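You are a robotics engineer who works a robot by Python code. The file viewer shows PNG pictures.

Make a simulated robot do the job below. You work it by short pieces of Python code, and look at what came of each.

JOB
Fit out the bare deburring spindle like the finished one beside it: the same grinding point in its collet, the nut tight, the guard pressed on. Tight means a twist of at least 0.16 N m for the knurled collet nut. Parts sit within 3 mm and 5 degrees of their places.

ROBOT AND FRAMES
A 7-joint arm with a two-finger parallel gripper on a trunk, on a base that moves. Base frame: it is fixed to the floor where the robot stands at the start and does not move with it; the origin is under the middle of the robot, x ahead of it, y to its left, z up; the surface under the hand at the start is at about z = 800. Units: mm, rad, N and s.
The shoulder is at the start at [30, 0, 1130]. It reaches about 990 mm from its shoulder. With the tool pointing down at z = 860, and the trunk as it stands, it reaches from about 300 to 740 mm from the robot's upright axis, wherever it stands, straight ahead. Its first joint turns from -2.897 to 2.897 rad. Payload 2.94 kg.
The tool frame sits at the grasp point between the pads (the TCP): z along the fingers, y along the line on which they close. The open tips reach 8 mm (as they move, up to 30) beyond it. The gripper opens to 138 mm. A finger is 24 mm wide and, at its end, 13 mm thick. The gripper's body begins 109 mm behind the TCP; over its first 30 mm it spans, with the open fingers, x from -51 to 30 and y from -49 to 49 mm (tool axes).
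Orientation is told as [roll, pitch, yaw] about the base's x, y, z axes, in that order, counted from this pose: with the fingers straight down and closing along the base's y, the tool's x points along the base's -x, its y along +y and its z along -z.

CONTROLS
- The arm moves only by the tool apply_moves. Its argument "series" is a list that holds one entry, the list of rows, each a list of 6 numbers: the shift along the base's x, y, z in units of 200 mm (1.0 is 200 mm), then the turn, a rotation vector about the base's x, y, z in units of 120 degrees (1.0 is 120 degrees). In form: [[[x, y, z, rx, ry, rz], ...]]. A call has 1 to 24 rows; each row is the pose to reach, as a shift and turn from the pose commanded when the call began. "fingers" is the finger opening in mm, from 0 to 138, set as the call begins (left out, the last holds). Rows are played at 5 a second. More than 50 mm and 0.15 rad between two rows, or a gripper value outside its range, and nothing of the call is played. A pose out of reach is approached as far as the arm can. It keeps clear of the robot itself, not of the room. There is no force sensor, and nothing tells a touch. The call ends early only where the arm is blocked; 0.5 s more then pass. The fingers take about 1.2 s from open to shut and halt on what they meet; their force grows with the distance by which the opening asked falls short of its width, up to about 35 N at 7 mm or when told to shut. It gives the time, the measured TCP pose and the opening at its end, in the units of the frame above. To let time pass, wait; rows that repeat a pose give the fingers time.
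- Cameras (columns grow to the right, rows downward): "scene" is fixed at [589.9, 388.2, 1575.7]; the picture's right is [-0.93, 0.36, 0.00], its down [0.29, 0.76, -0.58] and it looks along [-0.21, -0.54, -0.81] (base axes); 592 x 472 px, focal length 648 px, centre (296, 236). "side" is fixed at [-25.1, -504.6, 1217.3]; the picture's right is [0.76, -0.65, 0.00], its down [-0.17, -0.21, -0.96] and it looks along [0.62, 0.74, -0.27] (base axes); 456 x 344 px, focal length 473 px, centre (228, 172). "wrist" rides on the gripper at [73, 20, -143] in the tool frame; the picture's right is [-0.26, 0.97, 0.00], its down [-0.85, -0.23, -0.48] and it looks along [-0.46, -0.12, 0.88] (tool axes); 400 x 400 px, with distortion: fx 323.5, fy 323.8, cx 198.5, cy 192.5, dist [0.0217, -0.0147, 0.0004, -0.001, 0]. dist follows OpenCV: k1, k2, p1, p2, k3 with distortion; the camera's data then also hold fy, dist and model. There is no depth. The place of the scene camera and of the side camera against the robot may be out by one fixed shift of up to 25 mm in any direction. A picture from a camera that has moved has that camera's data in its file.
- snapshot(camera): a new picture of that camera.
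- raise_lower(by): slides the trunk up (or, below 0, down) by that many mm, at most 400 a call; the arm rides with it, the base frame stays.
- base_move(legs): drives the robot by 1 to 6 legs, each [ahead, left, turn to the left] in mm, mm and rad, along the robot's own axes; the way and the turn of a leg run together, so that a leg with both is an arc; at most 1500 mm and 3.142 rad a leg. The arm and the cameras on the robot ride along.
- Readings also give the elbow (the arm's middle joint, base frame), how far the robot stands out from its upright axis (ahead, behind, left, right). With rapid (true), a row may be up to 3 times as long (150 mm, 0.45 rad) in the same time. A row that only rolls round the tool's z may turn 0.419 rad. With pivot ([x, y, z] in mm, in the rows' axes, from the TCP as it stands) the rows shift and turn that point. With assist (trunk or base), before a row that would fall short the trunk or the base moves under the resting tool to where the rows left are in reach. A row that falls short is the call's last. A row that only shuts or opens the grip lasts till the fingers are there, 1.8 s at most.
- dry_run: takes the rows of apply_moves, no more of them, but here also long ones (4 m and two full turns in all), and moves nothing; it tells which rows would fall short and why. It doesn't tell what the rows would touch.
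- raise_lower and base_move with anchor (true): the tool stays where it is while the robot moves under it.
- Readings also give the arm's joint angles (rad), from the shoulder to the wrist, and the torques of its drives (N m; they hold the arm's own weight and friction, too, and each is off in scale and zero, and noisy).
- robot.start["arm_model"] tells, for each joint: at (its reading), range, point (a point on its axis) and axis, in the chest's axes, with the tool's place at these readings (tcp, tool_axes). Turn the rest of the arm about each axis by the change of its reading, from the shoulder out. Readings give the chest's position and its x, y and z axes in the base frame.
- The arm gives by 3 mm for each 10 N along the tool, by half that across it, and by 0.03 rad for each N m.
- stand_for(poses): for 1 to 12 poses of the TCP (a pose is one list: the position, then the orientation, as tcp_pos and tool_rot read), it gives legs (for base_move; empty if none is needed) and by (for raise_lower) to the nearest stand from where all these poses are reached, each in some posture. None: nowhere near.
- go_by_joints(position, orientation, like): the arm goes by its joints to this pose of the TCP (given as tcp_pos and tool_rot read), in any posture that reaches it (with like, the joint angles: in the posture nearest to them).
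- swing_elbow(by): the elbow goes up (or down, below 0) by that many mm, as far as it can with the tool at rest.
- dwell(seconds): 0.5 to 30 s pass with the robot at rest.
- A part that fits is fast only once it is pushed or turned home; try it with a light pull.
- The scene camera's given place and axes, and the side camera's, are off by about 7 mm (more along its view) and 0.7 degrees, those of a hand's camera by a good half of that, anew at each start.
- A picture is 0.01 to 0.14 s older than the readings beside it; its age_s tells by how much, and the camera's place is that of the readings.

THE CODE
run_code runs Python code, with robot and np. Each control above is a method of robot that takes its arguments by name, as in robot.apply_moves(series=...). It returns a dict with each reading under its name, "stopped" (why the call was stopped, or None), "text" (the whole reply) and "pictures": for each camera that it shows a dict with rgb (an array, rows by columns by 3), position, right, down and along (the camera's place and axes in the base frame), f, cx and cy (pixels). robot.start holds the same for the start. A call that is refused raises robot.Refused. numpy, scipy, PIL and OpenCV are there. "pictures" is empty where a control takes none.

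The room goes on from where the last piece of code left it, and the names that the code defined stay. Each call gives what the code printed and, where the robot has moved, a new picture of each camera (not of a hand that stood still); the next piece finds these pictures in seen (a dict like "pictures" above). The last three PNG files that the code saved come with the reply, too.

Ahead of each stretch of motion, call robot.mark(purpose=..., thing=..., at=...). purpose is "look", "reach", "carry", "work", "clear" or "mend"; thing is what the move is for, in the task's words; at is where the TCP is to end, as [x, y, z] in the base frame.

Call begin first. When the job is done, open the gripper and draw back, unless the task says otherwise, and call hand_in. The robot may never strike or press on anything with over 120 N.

Request:
begin()

```text
The code runs in /workdir/runs/start0.
time_s: 0.0
tcp_pos: [432.9, -3.9, 1168.4]
tool_rot: [-0.001, 0.0, 0.001]
opening: 138.0
joint angles: [-0.426, 0.061, -0.459, 1.749, 0.028, 1.339, -0.04]
joint torques: [-0.45, -13.94, 0.26, -7.71, 0.06, 0.01, 0.05]
elbow: [84.0, 9.0, 1488.0]
trunk travel left (down, up): [-350.0, 104.0]
robot x, y, heading: [0.9, -0.1, 0.0]
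stands out: [483.0, 283.0, 283.0, 283.0]
chest position: [0.3, -0.4, 1130.7]
chest axes: [[1.0, 0.0, 0.0], [0.0, 1.0, 0.0], [0.0, 0.0, 1.0]]
at 0 s; pictures: scene, wrist, side
```

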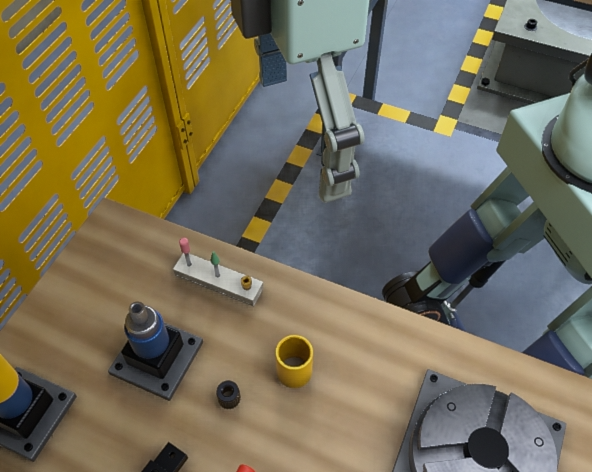

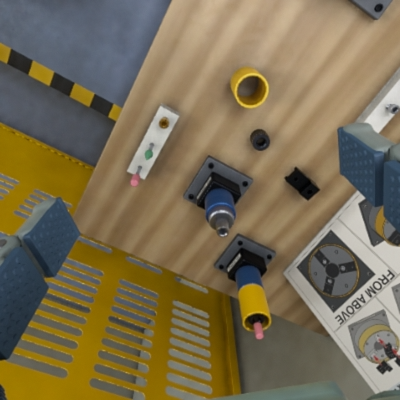

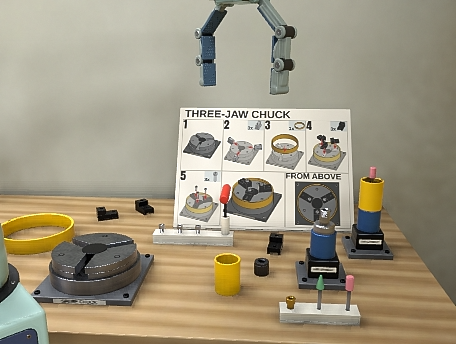

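```python
from PIL import Image
import cv2
print(robot.start.keys())
P=robot.start['pictures']
for k,v in P.items():
    print(k,{a:(b if a!='rgb' else b.shape) for a,b in v.items()})
print(robot.start['arm_model'])
def crop(p,box,s,name):
    im=Image.fromarray(p['rgb'] if isinstance(p,dict) else p).crop(box)
    im=im.resize((int(im.width*s),int(im.height*s)),Image.BICUBIC); im.save(name)
crop(P['scene'],(0,210,340,472),4,'a.png')
crop(P['side'],(190,150,410,344),6,'b.png')
crop(P['wrist'],(110,50,330,350),4,'c.png')
```

```text
dict_keys(['stopped', 'text', 'time_s', 'tcp_pos', 'tool_rot', 'opening', 'joint angles', 'joint torques', 'elbow', 'trunk travel left (down, up)', 'robot x, y, heading', 'stands out', 'chest position', 'chest axes', 'pictures', 'arm_model'])
scene {'position': array([ 589.9,  388.2, 1575.7]), 'right': array([-0.9335,  0.3585,  0.    ]), 'down': array([ 0.2918,  0.7599, -0.5808]), 'along': array([-0.2082, -0.5422, -0.814 ]), 'f': 648.4, 'cx': 296.0, 'cy': 236.0, 'age_s': 0.074, 'rgb': (472, 592, 3)}
wrist {'position': array([ 360.6,   13.7, 1310.5]), 'right': array([2.611e-01, 9.653e-01, 3.000e-04]), 'down': array([ 0.8493, -0.2299,  0.4752]), 'along': array([ 0.4588, -0.1238, -0.8799]), 'f': 323.5, 'cx': 198.5, 'cy': 192.5, 'fy': 323.8, 'dist': array([ 0.0217, -0.0147,  0.0004, -0.001 ,  0.    ]), 'model': 'radial', 'age_s': 0.029, 'rgb': (400, 400, 3)}
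side {'position': array([ -25.1, -504.6, 1217.3]), 'right': array([ 0.7637, -0.6456,  0.    ]), 'down': array([-0.1744, -0.2063, -0.9628]), 'along': array([ 0.6216,  0.7353, -0.2701]), 'f': 472.6, 'cx': 228.0, 'cy': 172.0, 'age_s': 0.107, 'rgb': (344, 456, 3)}
{'at': [-0.42551, 0.06126, -0.45955, 1.74812, 0.02793, 1.33849, -0.03962], 'range': [[-2.86234, 2.86234], [-1.46608, 2.05949], [-2.56563, 2.56563], [0.03491, 2.56563], [-2.86234, 2.86234], [-2.00713, 2.00713], [-3.00197, 3.00197]], 'point': [[30.0, 0.0, -140.0], [30.0, 0.0, 0.0], [36.0, 2.7, 107.8], [84.2, 7.9, 357.4], [201.0, 4.2, 364.9], [432.5, -4.9, 310.2], [432.5, -4.9, 240.2]], 'axis': [[0.0, 0.0, -1.0], [-0.4128, 0.9108, 0.0], [0.0558, 0.0253, 0.9981], [0.0332, 0.9991, -0.0272], [0.9724, -0.0386, -0.2302], [0.0396, 0.9992, 0.0], [0.0, 0.0, -1.0]], 'slides': [False, False, False, False, False, False, False], 'tcp': [432.5, -4.9, 38.2], 'tool_axes': [[-1.0, 0.0, 0.0], [0.0, 1.0, 0.0], [0.0, 0.0, -1.0]]}
at 0 s; pictures: a.png, b.png, c.png
```

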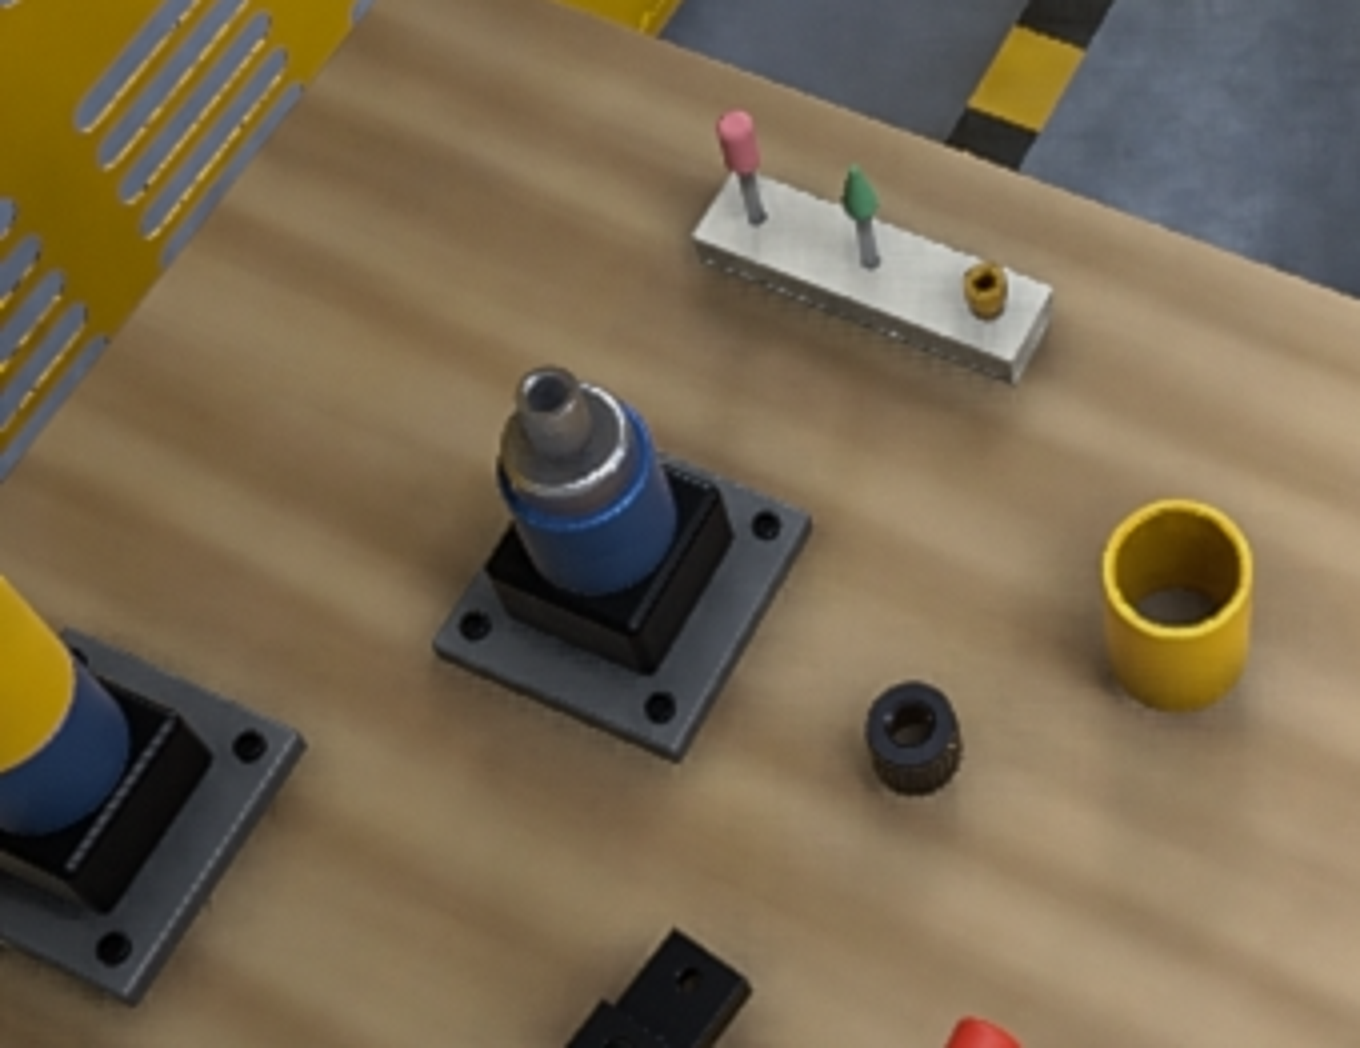

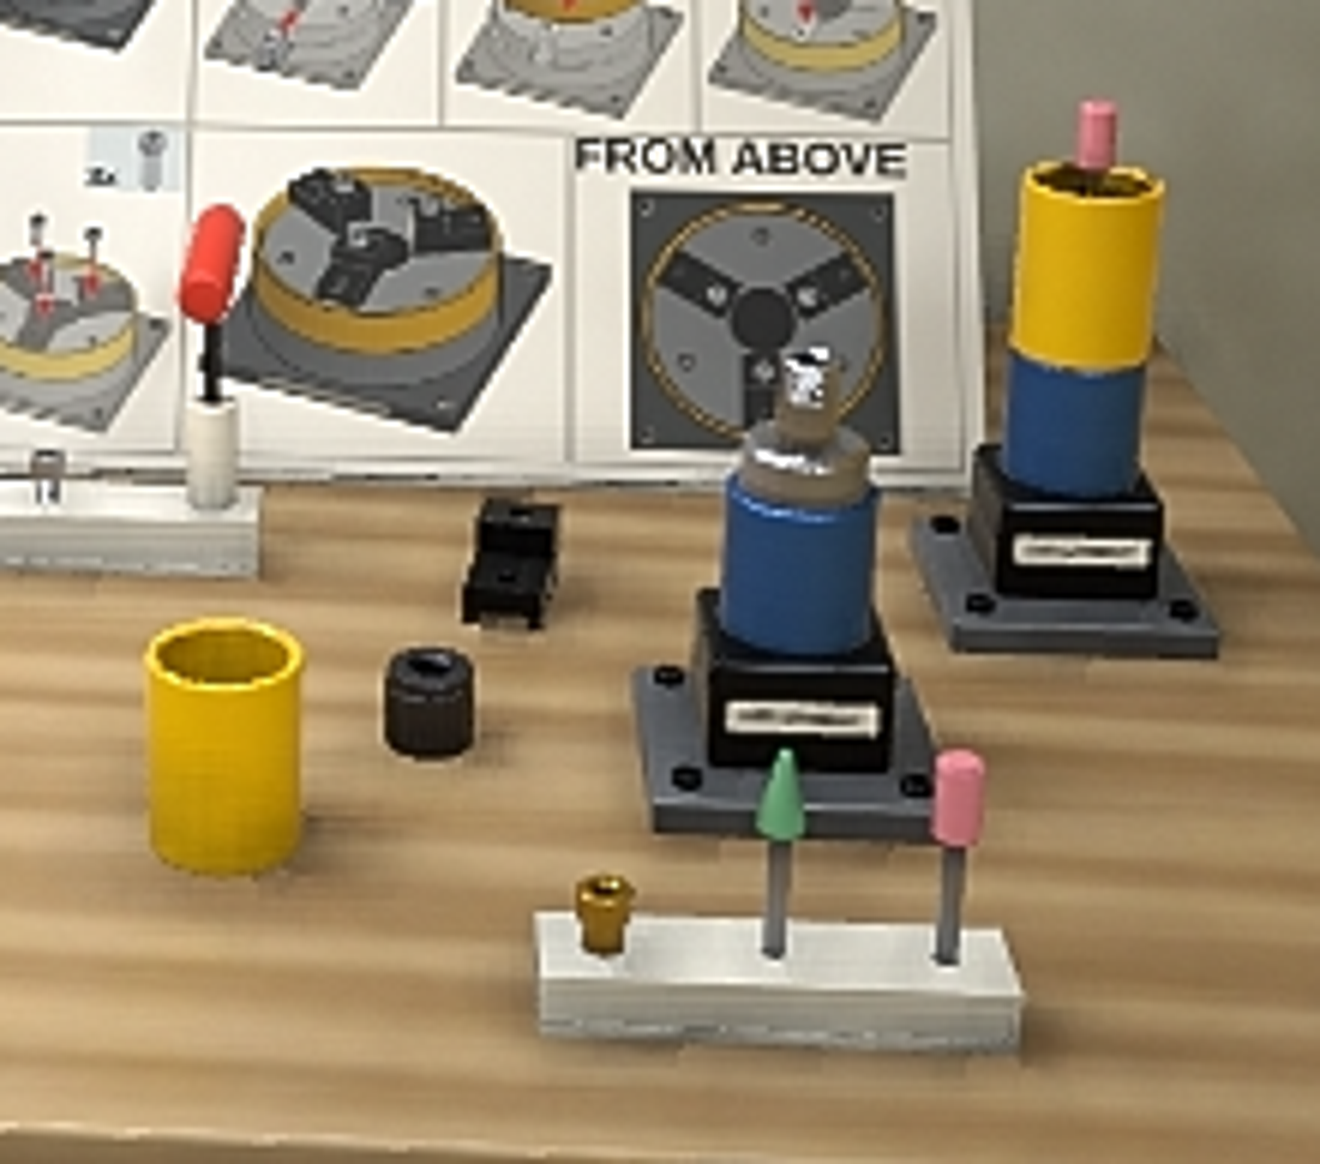

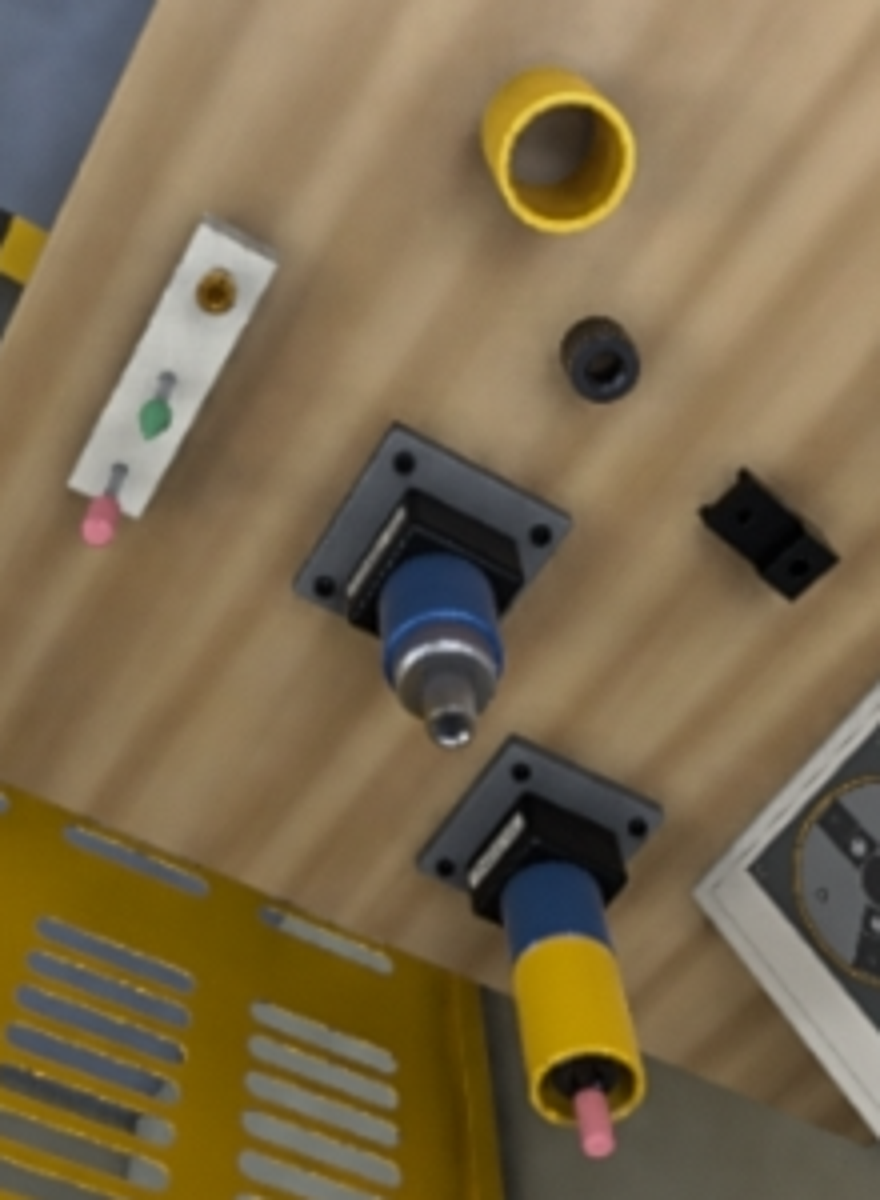

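```python
from scipy.optimize import least_squares
from scipy.spatial.transform import Rotation as Rot
def camR(p): 
    M=np.array([p['right'],p['down'],p['along']],float)
    U,_,Vt=np.linalg.svd(M); return U@Vt
def proj(p,X,dR=None,dt=None):
    R=camR(p); C=np.array(p['position'],float)
    X=np.atleast_2d(X)
    q=(X-C)@R.T
    if dt is not None: q=q-dt
    if dR is not None: q=q@Rot.from_rotvec(dR).as_matrix()
    x=q[:,0]/q[:,2]; y=q[:,1]/q[:,2]
    if 'dist' in p:
        k1,k2,p1,p2,k3=p['dist']; r2=x*x+y*y
        k=1+k1*r2+k2*r2*r2+k3*r2**3
        x,y=x*k+2*p1*x*y+p2*(r2+2*x*x), y*k+p1*(r2+2*y*y)+2*p2*x*y
    return np.stack([p['f']*x+p['cx'],p.get('fy',p['f'])*y+p['cy']],1)
sc=lambda x,y:(x/4,210+y/4); sd=lambda x,y:(190+x/6,150+y/6); wr=lambda x,y:(110+x/4,50+y/4)
F={
'spin':dict(scene=sc(547,390),side=sd(808,358),wrist=wr(452,728)),
'collet':dict(scene=sc(986,278),side=sd(605,885),wrist=wr(215,295)),
'nut':dict(scene=sc(910,722),side=sd(430,662),wrist=wr(603,367)),
'guard':dict(scene=sc(1177,568),side=sd(224,654),wrist=wr(566,162)),
'pink':dict(scene=sc(735,122),side=sd(961,757),wrist=wr(98,530)),
'green':dict(scene=sc(855,168),side=sd(786,749),wrist=wr(152,437)),
'pinkb':dict(scene=sc(758,218),side=sd(946,960),wrist=wr(120,470)),
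'greenb':dict(scene=sc(871,262),side=sd(773,953),wrist=wr(168,378)),
'b1':dict(scene=sc(765,525),side=sd(686,778),wrist=wr(403,462)),
'b2':dict(scene=sc(660,707),side=sd(668,677),wrist=wr(540,536)),
'b3':dict(side=sd(915,786),wrist=wr(324,586)),
'f1':dict(scene=sc(248,745),side=sd(980,604),wrist=wr(520,772)),
'f2':dict(scene=sc(113,947),side=sd(943,524),wrist=wr(637,828)),
'f3':dict(side=sd(1183,609),wrist=wr(444,867)),
'r1':dict(scene=sc(1052,288),side=sd(540,980),wrist=wr(205,220)),
'r2':dict(scene=sc(1013,362),side=sd(534,914),wrist=wr(275,265)),
'r3':dict(scene=sc(693,235),side=sd(1003,930),wrist=wr(138,517)),
'r4':dict(side=sd(1022,995),wrist=wr(68,485)),
'fpink':dict(side=sd(1099,104),wrist=wr(598,1143)),
'fguard':dict(side=sd(1095,180),wrist=wr(588,1085)),
}
names=list(F); cams=['scene','side','wrist']
def res(v):
    X=v[:3*len(names)].reshape(-1,3); c=v[3*len(names):-3].reshape(3,6); sh=v[-3:]
    r=[]
    for i,n in enumerate(names):
        for j,k in enumerate(cams):
            if k in F[n]:
                r+=list((proj(P[k],X[i]-(sh if j<2 else 0),c[j,:3],c[j,3:])[0]-F[n][k])/0.5)
    for j in range(3):
        s=1 if j<2 else .55
        r+=list(c[j,:3]/(0.008*s))+list(c[j,3:]/(5*s))
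    r+=list(sh/12)
    return np.array(r)
v0=np.r_[np.tile([500,0,850.],len(names)),np.zeros(21)]
s=least_squares(res,v0)
X=s.x[:3*len(names)].reshape(-1,3)
for n,x in zip(names,X): print(n,x.round(1))
print(s.x[-21:-3].reshape(3,6).round(4),s.x[-3:],np.sqrt(np.mean(s.fun**2)))
```

```text
spin [625.3 -20.1 935.7]
collet [482.7 -71.4 835.5]
nut [553.3  65.4 824.9]
guard [464.1  61.6 858.3]
pink [ 546.8 -134.3  876.2]
green [ 515.5 -102.2  876.6]
pinkb [ 547.2 -134.9  817.2]
greenb [ 515.1 -103.1  817. ]
b1 [576.8 -21.2 812.7]
b2 [624.9  27.5 812.2]
b3 [624.5 -69.  813.3]
f1 [747.3  -6.1 812.4]
f2 [794.9  42.7 812.5]
f3 [794.  -54.5 813.7]
r1 [459.6 -70.4 816.1]
r2 [482.  -48.2 816.4]
r3 [ 570.4 -135.9  817.2]
r4 [ 547.9 -158.1  817.9]
fpink [793.7  -5.6 981.4]
fguard [795.4  -5.3 954. ]
[[-1.7000e-03  2.2000e-03 -1.2000e-03 -3.2660e-01  9.8100e-02  8.3570e-01]
 [-1.5000e-03  9.7000e-03 -1.5000e-03 -1.9790e-01 -2.1698e+00 -1.4952e+00]
 [-4.0000e-04  2.9000e-03 -1.9000e-03  3.4040e-01 -1.8390e-01  5.0440e-01]] [-3.12447523 -5.87321415 10.11261984] 0.40282780654288525
at 0 s; pictures: none, as the robot has not moved
```

```python
def avg(cam,n=6):
    ps=[robot.snapshot(camera=cam)['pictures'][cam] for _ in range(n)]
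    p=dict(ps[-1]); A=np.array([q['rgb'] for q in ps],float)
    p['rgb']=A.mean(0).round().astype(np.uint8); p['sd']=A.std(0).mean()
    return p
A0={k:avg(k) for k in cams}
print({k:(A0[k]['sd'],A0[k]['position']) for k in cams})
def crop(p,box,s,name=None,gamma=1):
    a=p['rgb'] if isinstance(p,dict) else p
    if gamma!=1: a=(255*(a/255.)**gamma).astype(np.uint8)
    im=Image.fromarray(a).crop(box)
    im=im.resize((int(im.width*s),int(im.height*s)),Image.LANCZOS)
    if name: im.save(name)
    return im
def tile(ims,name,cols=None):
    cols=cols or len(ims); rows=-(-len(ims)//cols)
    w=max(i.width for i in ims); h=max(i.height for i in ims)
    o=Image.new('RGB',(w*cols,h*rows))
    for k,i in enumerate(ims): o.paste(i,((k%cols)*w,(k//cols)*h))
    o.save(name)
tile([crop(A0['side'],(275,285,305,315),14),crop(A0['side'],(335,270,365,315),10),crop(A0['side'],(246,252,276,282),14,gamma=.6),crop(A0['side'],(305,200,345,240),11),crop(A0['side'],(353,160,393,200),11),crop(A0['side'],(205,248,250,298),9)],'a.png',3)
tile([crop(A0['scene'],(231,267,261,297),14),crop(A0['scene'],(170,232,205,272),11),crop(A0['scene'],(213,380,243,410),14,gamma=.6),crop(A0['scene'],(120,297,165,342),10),crop(A0['wrist'],(240,310,275,345),12,gamma=.6),crop(A0['wrist'],(200,200,245,245),10)],'b.png',3)
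tile([crop(A0['side'],(180,0,320,110),5),crop(A0['scene'],(240,0,380,210),4)],'c.png')
```

```text
{'scene': (np.float64(0.6572827703893904), array([ 589.9,  388.2, 1575.7])), 'side': (np.float64(0.6895920857535613), array([ -25.1, -504.6, 1217.3])), 'wrist': (np.float64(5.490557660570581), array([ 360.6,   13.7, 1310.5]))}
at 0 s; pictures: a.png, b.png, c.png
```

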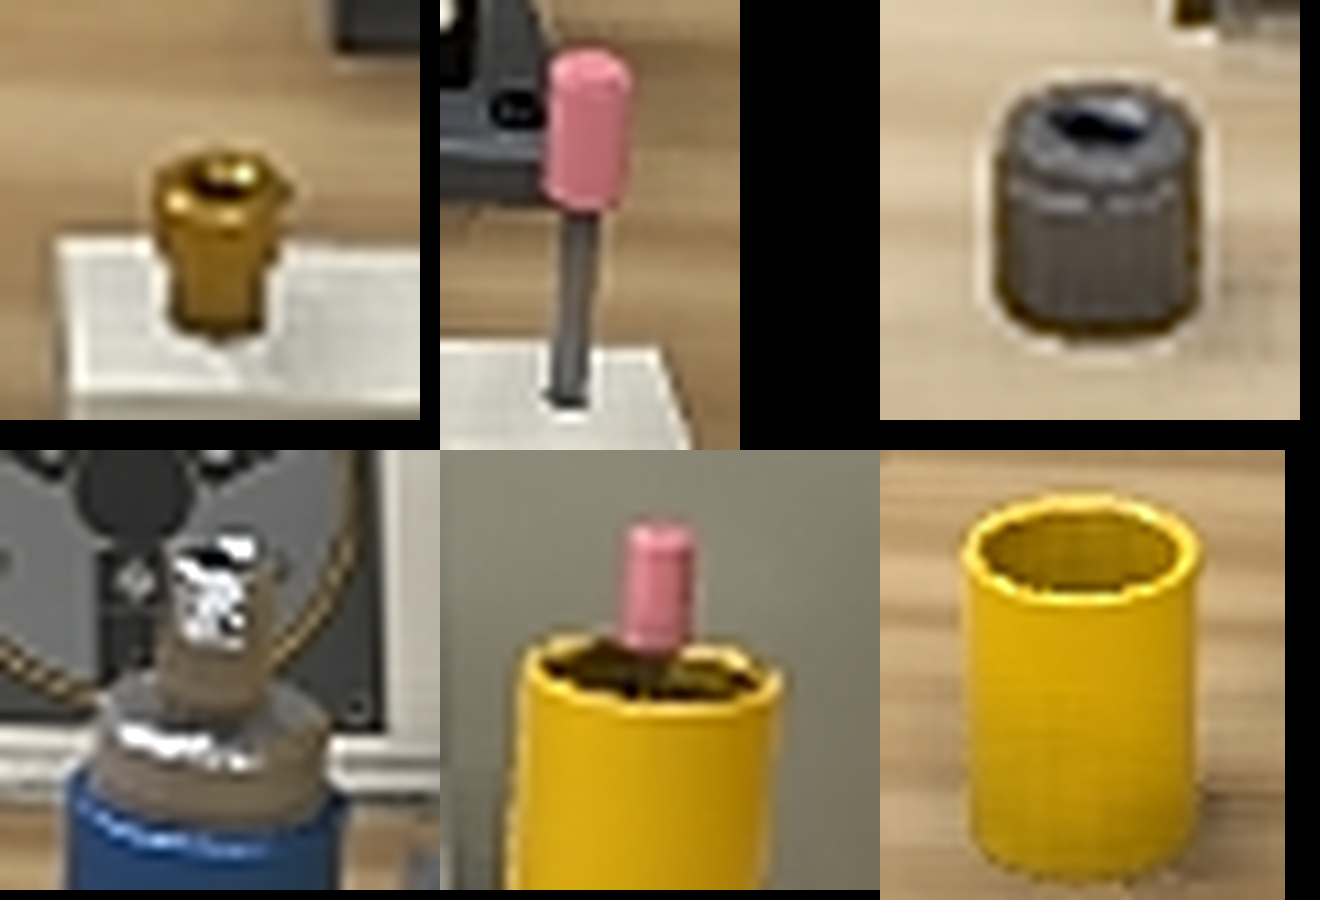

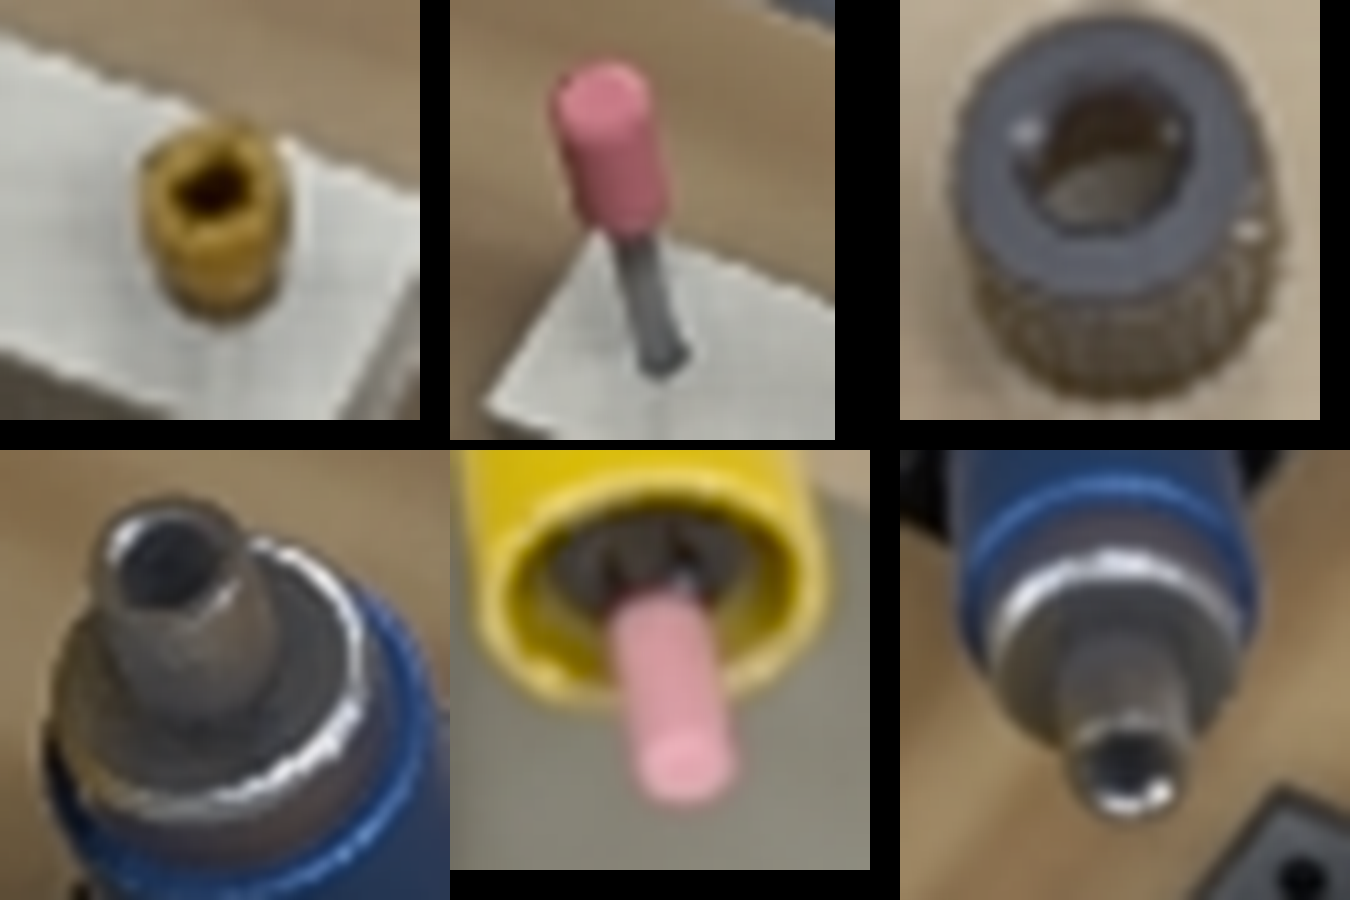

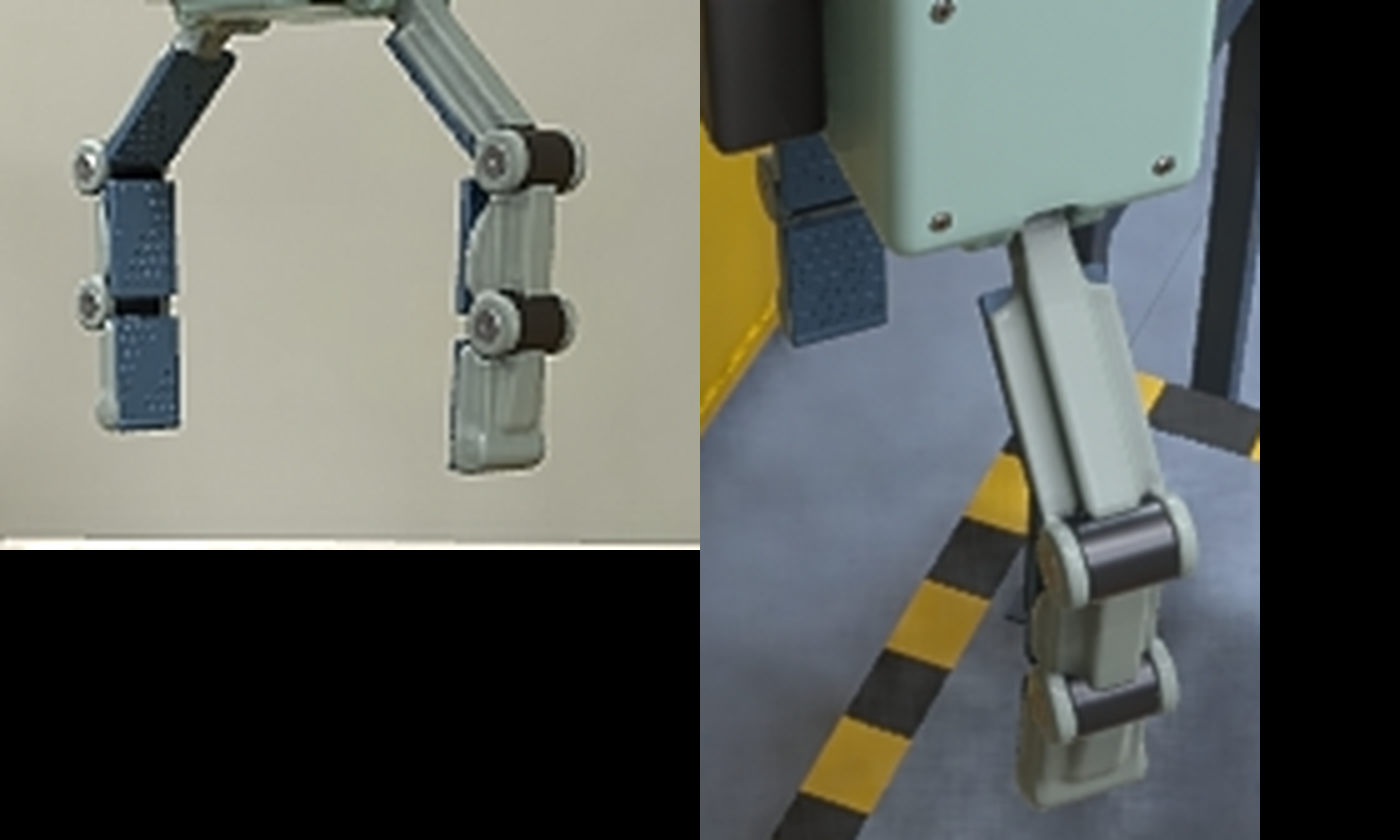

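```python
cmd=dict(p=np.array([432.7,-4.4,1168.7]),R=Rot.identity())
LOG=[]
def rows_for(ps,Rs):
    return [list((np.array(p)-cmd['p'])/200)+list((R*cmd['R'].inv()).as_rotvec()/np.radians(120)) for p,R in zip(ps,Rs)]
def play(ps,Rs,fingers=None,rows=None,**kw):
    rows=rows or rows_for(ps,Rs)
    if fingers is not None: kw['fingers']=fingers
    r=robot.apply_moves(series=[[[float(a) for a in x] for x in rows]],**kw)
    cmd['p']=np.array(ps[-1],float); cmd['R']=Rs[-1]
    r['cmd']=(cmd['p'].copy(),cmd['R']); LOG.append(r)
    print('t',r['time_s'],'cmd',cmd['p'].round(1),cmd['R'].as_euler('xyz').round(3),'tcp',r['tcp_pos'],r['tool_rot'],'open',r['opening'],'stop',r['stopped'])
    print('  q',r['joint angles'],'tau',r['joint torques'])
    return r
def path(way,yaw=None,step=35,R=None,nmin=2):
    from scipy.interpolate import PchipInterpolator
    W=np.array([cmd['p']]+[np.array(w,float) for w in way])
    d=np.r_[0,np.cumsum(np.maximum(np.linalg.norm(np.diff(W,axis=0),axis=1),1e-6))]
    R1=R if R is not None else (cmd['R'] if yaw is None else Rot.from_euler('z',yaw))
    rv=(R1*cmd['R'].inv()).as_rotvec()
    n=max(nmin,int(np.ceil(max(d[-1]/step,np.linalg.norm(rv)/0.11)*1.25)))
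    t=np.arange(1,n+1)/n; u=0.5*t+0.5*(3*t**2-2*t**3)
    f=PchipInterpolator(d,W)
    return [f(x*d[-1]) for x in u],[Rot.from_rotvec(rv*x)*cmd['R'] for x in u]
def go(way,yaw=None,step=35,fingers=None,R=None,nmin=2,**kw):
    ps,Rs=path(way,yaw,step,R,nmin); return play(ps,Rs,fingers,**kw)
V=[dict(pics=A0,r=robot.start,cmd=(cmd['p'].copy(),cmd['R']))]
def look(n=4,cs=cams):
    v=dict(pics={k:avg(k,n if k=='wrist' else 2) for k in cs},r=LOG[-1],cmd=(cmd['p'].copy(),cmd['R'])); V.append(v)
    print('view',len(V)-1,v['pics']['wrist']['position'] if 'wrist' in cs else ''); return v['pics']
robot.mark(purpose='reach',thing='collet',at=[483,-71,860])
r=go([[478,-65,1010]],fingers=34)
print(r['text'])
p=look()
crop(p['wrist'],(0,0,400,400),3,'a.png')
```

```text
t 1.9 cmd [ 478.  -65. 1010.] [0. 0. 0.] tcp [476.3, -65.9, 1009.7] [-0.001, 0.0, 0.001] open 33.5 stop None
  q [-0.239, 0.36, -0.464, 1.869, 0.194, 0.956, -0.314] tau [-0.8, -19.97, -1.09, -6.49, -0.05, -0.12, 0.1]
time_s: 1.9
tcp_pos: [476.3, -65.9, 1009.7]
tool_rot: [-0.001, 0.0, 0.001]
opening: 33.5
joint angles: [-0.239, 0.36, -0.464, 1.869, 0.194, 0.956, -0.314]
joint torques: [-0.8, -19.97, -1.09, -6.49, -0.05, -0.12, 0.1]
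elbow: [185.0, 24.5, 1454.4]
joints allow a turn about the tool's z of: [4.014, -2.967]
trunk travel left (down, up): [-350.0, 104.0]
robot x, y, heading: [0.9, -0.1, 0.0]
stands out: [528.0, 283.0, 283.0, 283.0]
chest position: [0.2, -0.3, 1130.7]
chest axes: [[1.0, 0.0, 0.0001], [0.0, 1.0, -0.0001], [-0.0001, 0.0001, 1.0]]
view 1 [ 404.4  -45.  1152.8]
at 2 s; pictures: scene, wrist, side, a.png
```

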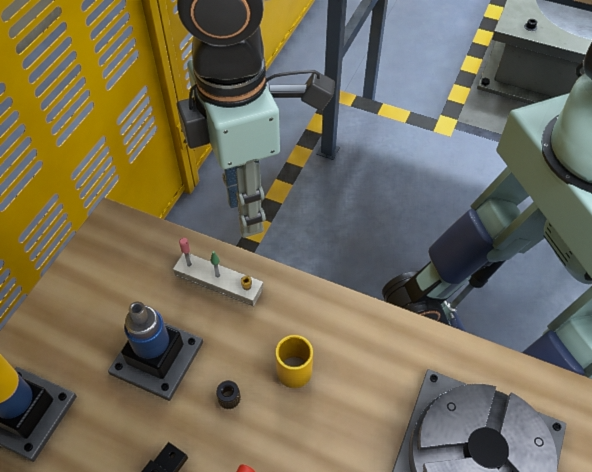

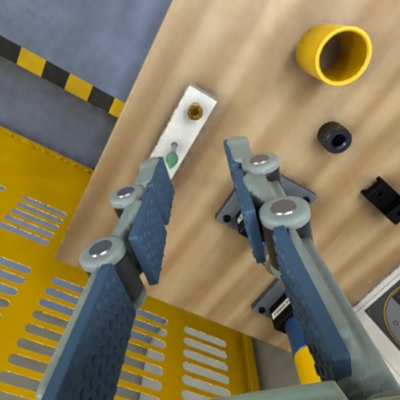

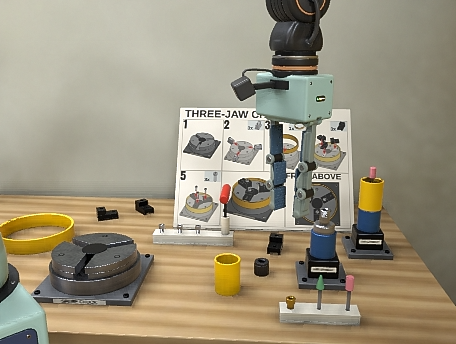

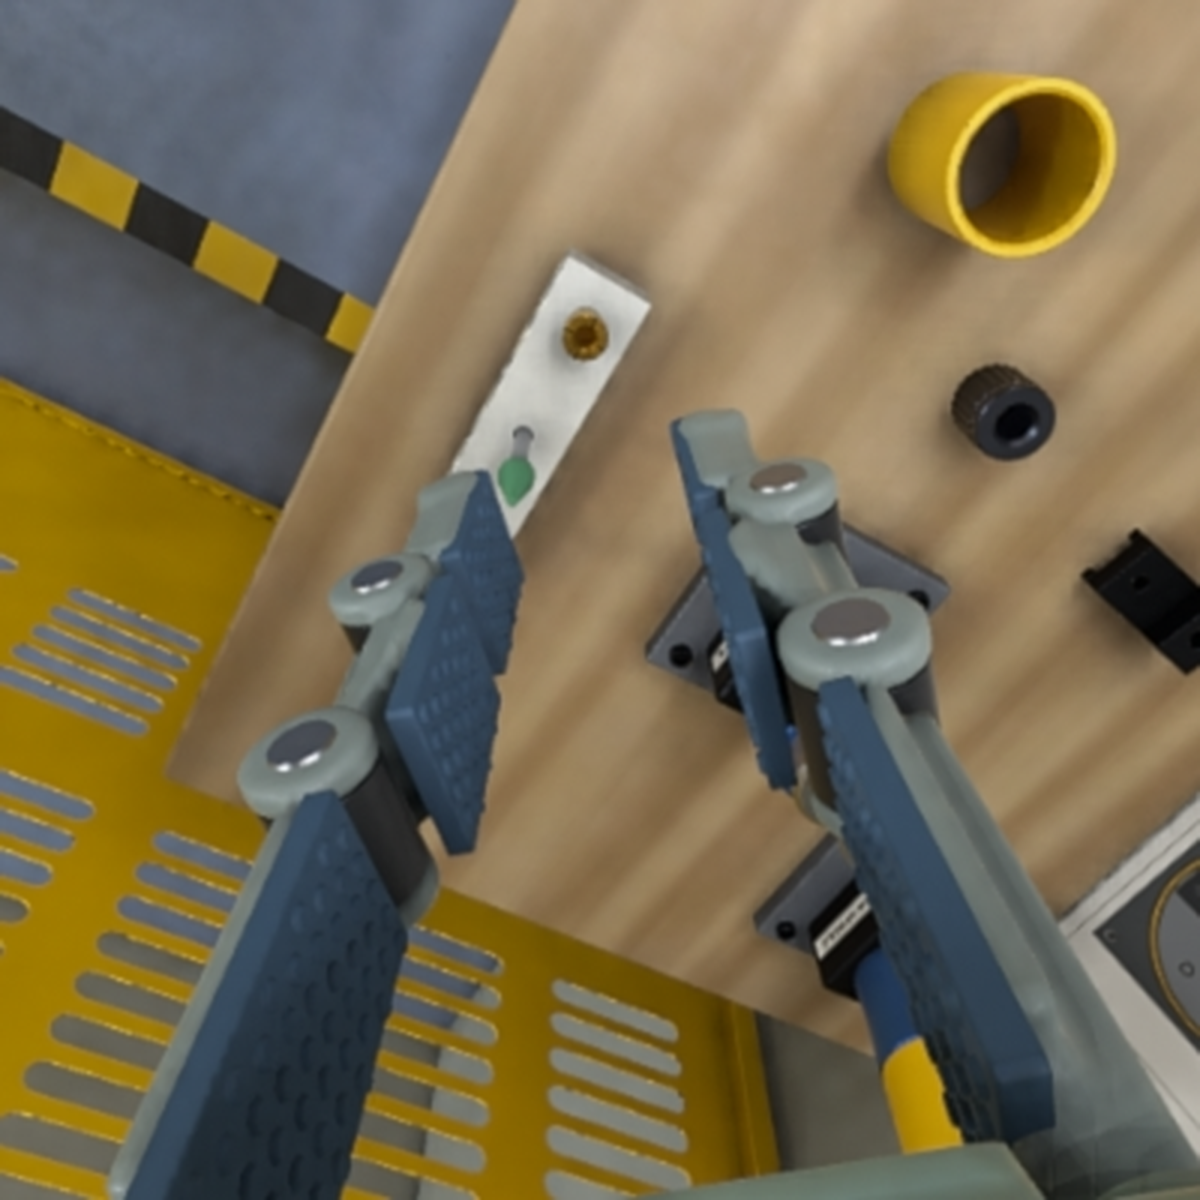

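```python
AM=robot.start['arm_model']
def fk(r):
    q=np.array(r['joint angles'])-AM['at']; T=np.eye(4)
    for a,pt,ax in zip(q,AM['point'],AM['axis']):
        ax=np.array(ax)/np.linalg.norm(ax); R=Rot.from_rotvec(ax*a).as_matrix(); M=np.eye(4); M[:3,:3]=R; M[:3,3]=pt-R@pt; T=T@M
    p=T[:3,:3]@AM['tcp']+T[:3,3]
    return p+np.array([0.25,-0.35,1130.7]),Rot.from_matrix(T[:3,:3]).as_euler('xyz')
for i in range(3):
    s_=robot.snapshot(camera='wrist'); w=s_['pictures']['wrist']
    print({k:v for k,v in s_.items() if k not in('text','pictures')}, w['position'],w['right'],w['down'],w['along'])
w=LOG[-1]['pictures'].get('wrist'); print(w and (w['position'],w['along']))
print(fk(robot.start),fk(LOG[-1]))
crop(p['side'],(255,140,345,240),10,'a.png'); crop(p['scene'],(205,150,285,250),10,'b.png'); crop(p['wrist'],(120,70,280,230),7,'c.png')
```

```text
{'stopped': None, 'taken': ''} [ 404.4  -45.  1152.8] [0.2617 0.9651 0.001 ] [ 0.8487 -0.2306  0.4758] [ 0.4596 -0.1237 -0.8795]
{'stopped': None, 'taken': ''} [ 404.4  -45.  1152.8] [0.2617 0.9651 0.001 ] [ 0.8487 -0.2306  0.4758] [ 0.4596 -0.1237 -0.8795]
{'stopped': None, 'taken': ''} [ 404.4  -45.  1152.8] [0.2617 0.9651 0.001 ] [ 0.8487 -0.2306  0.4758] [ 0.4596 -0.1237 -0.8795]
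None
(array([ 432.32742419,   -4.81246988, 1168.682669  ]), array([0.0002558 , 0.00116303, 0.00137917])) (array([ 477.86560675,  -65.87152711, 1010.63495921]), array([-0.00029626, -0.00064227,  0.00235919]))
at 2 s; pictures: a.png, b.png, c.png
```

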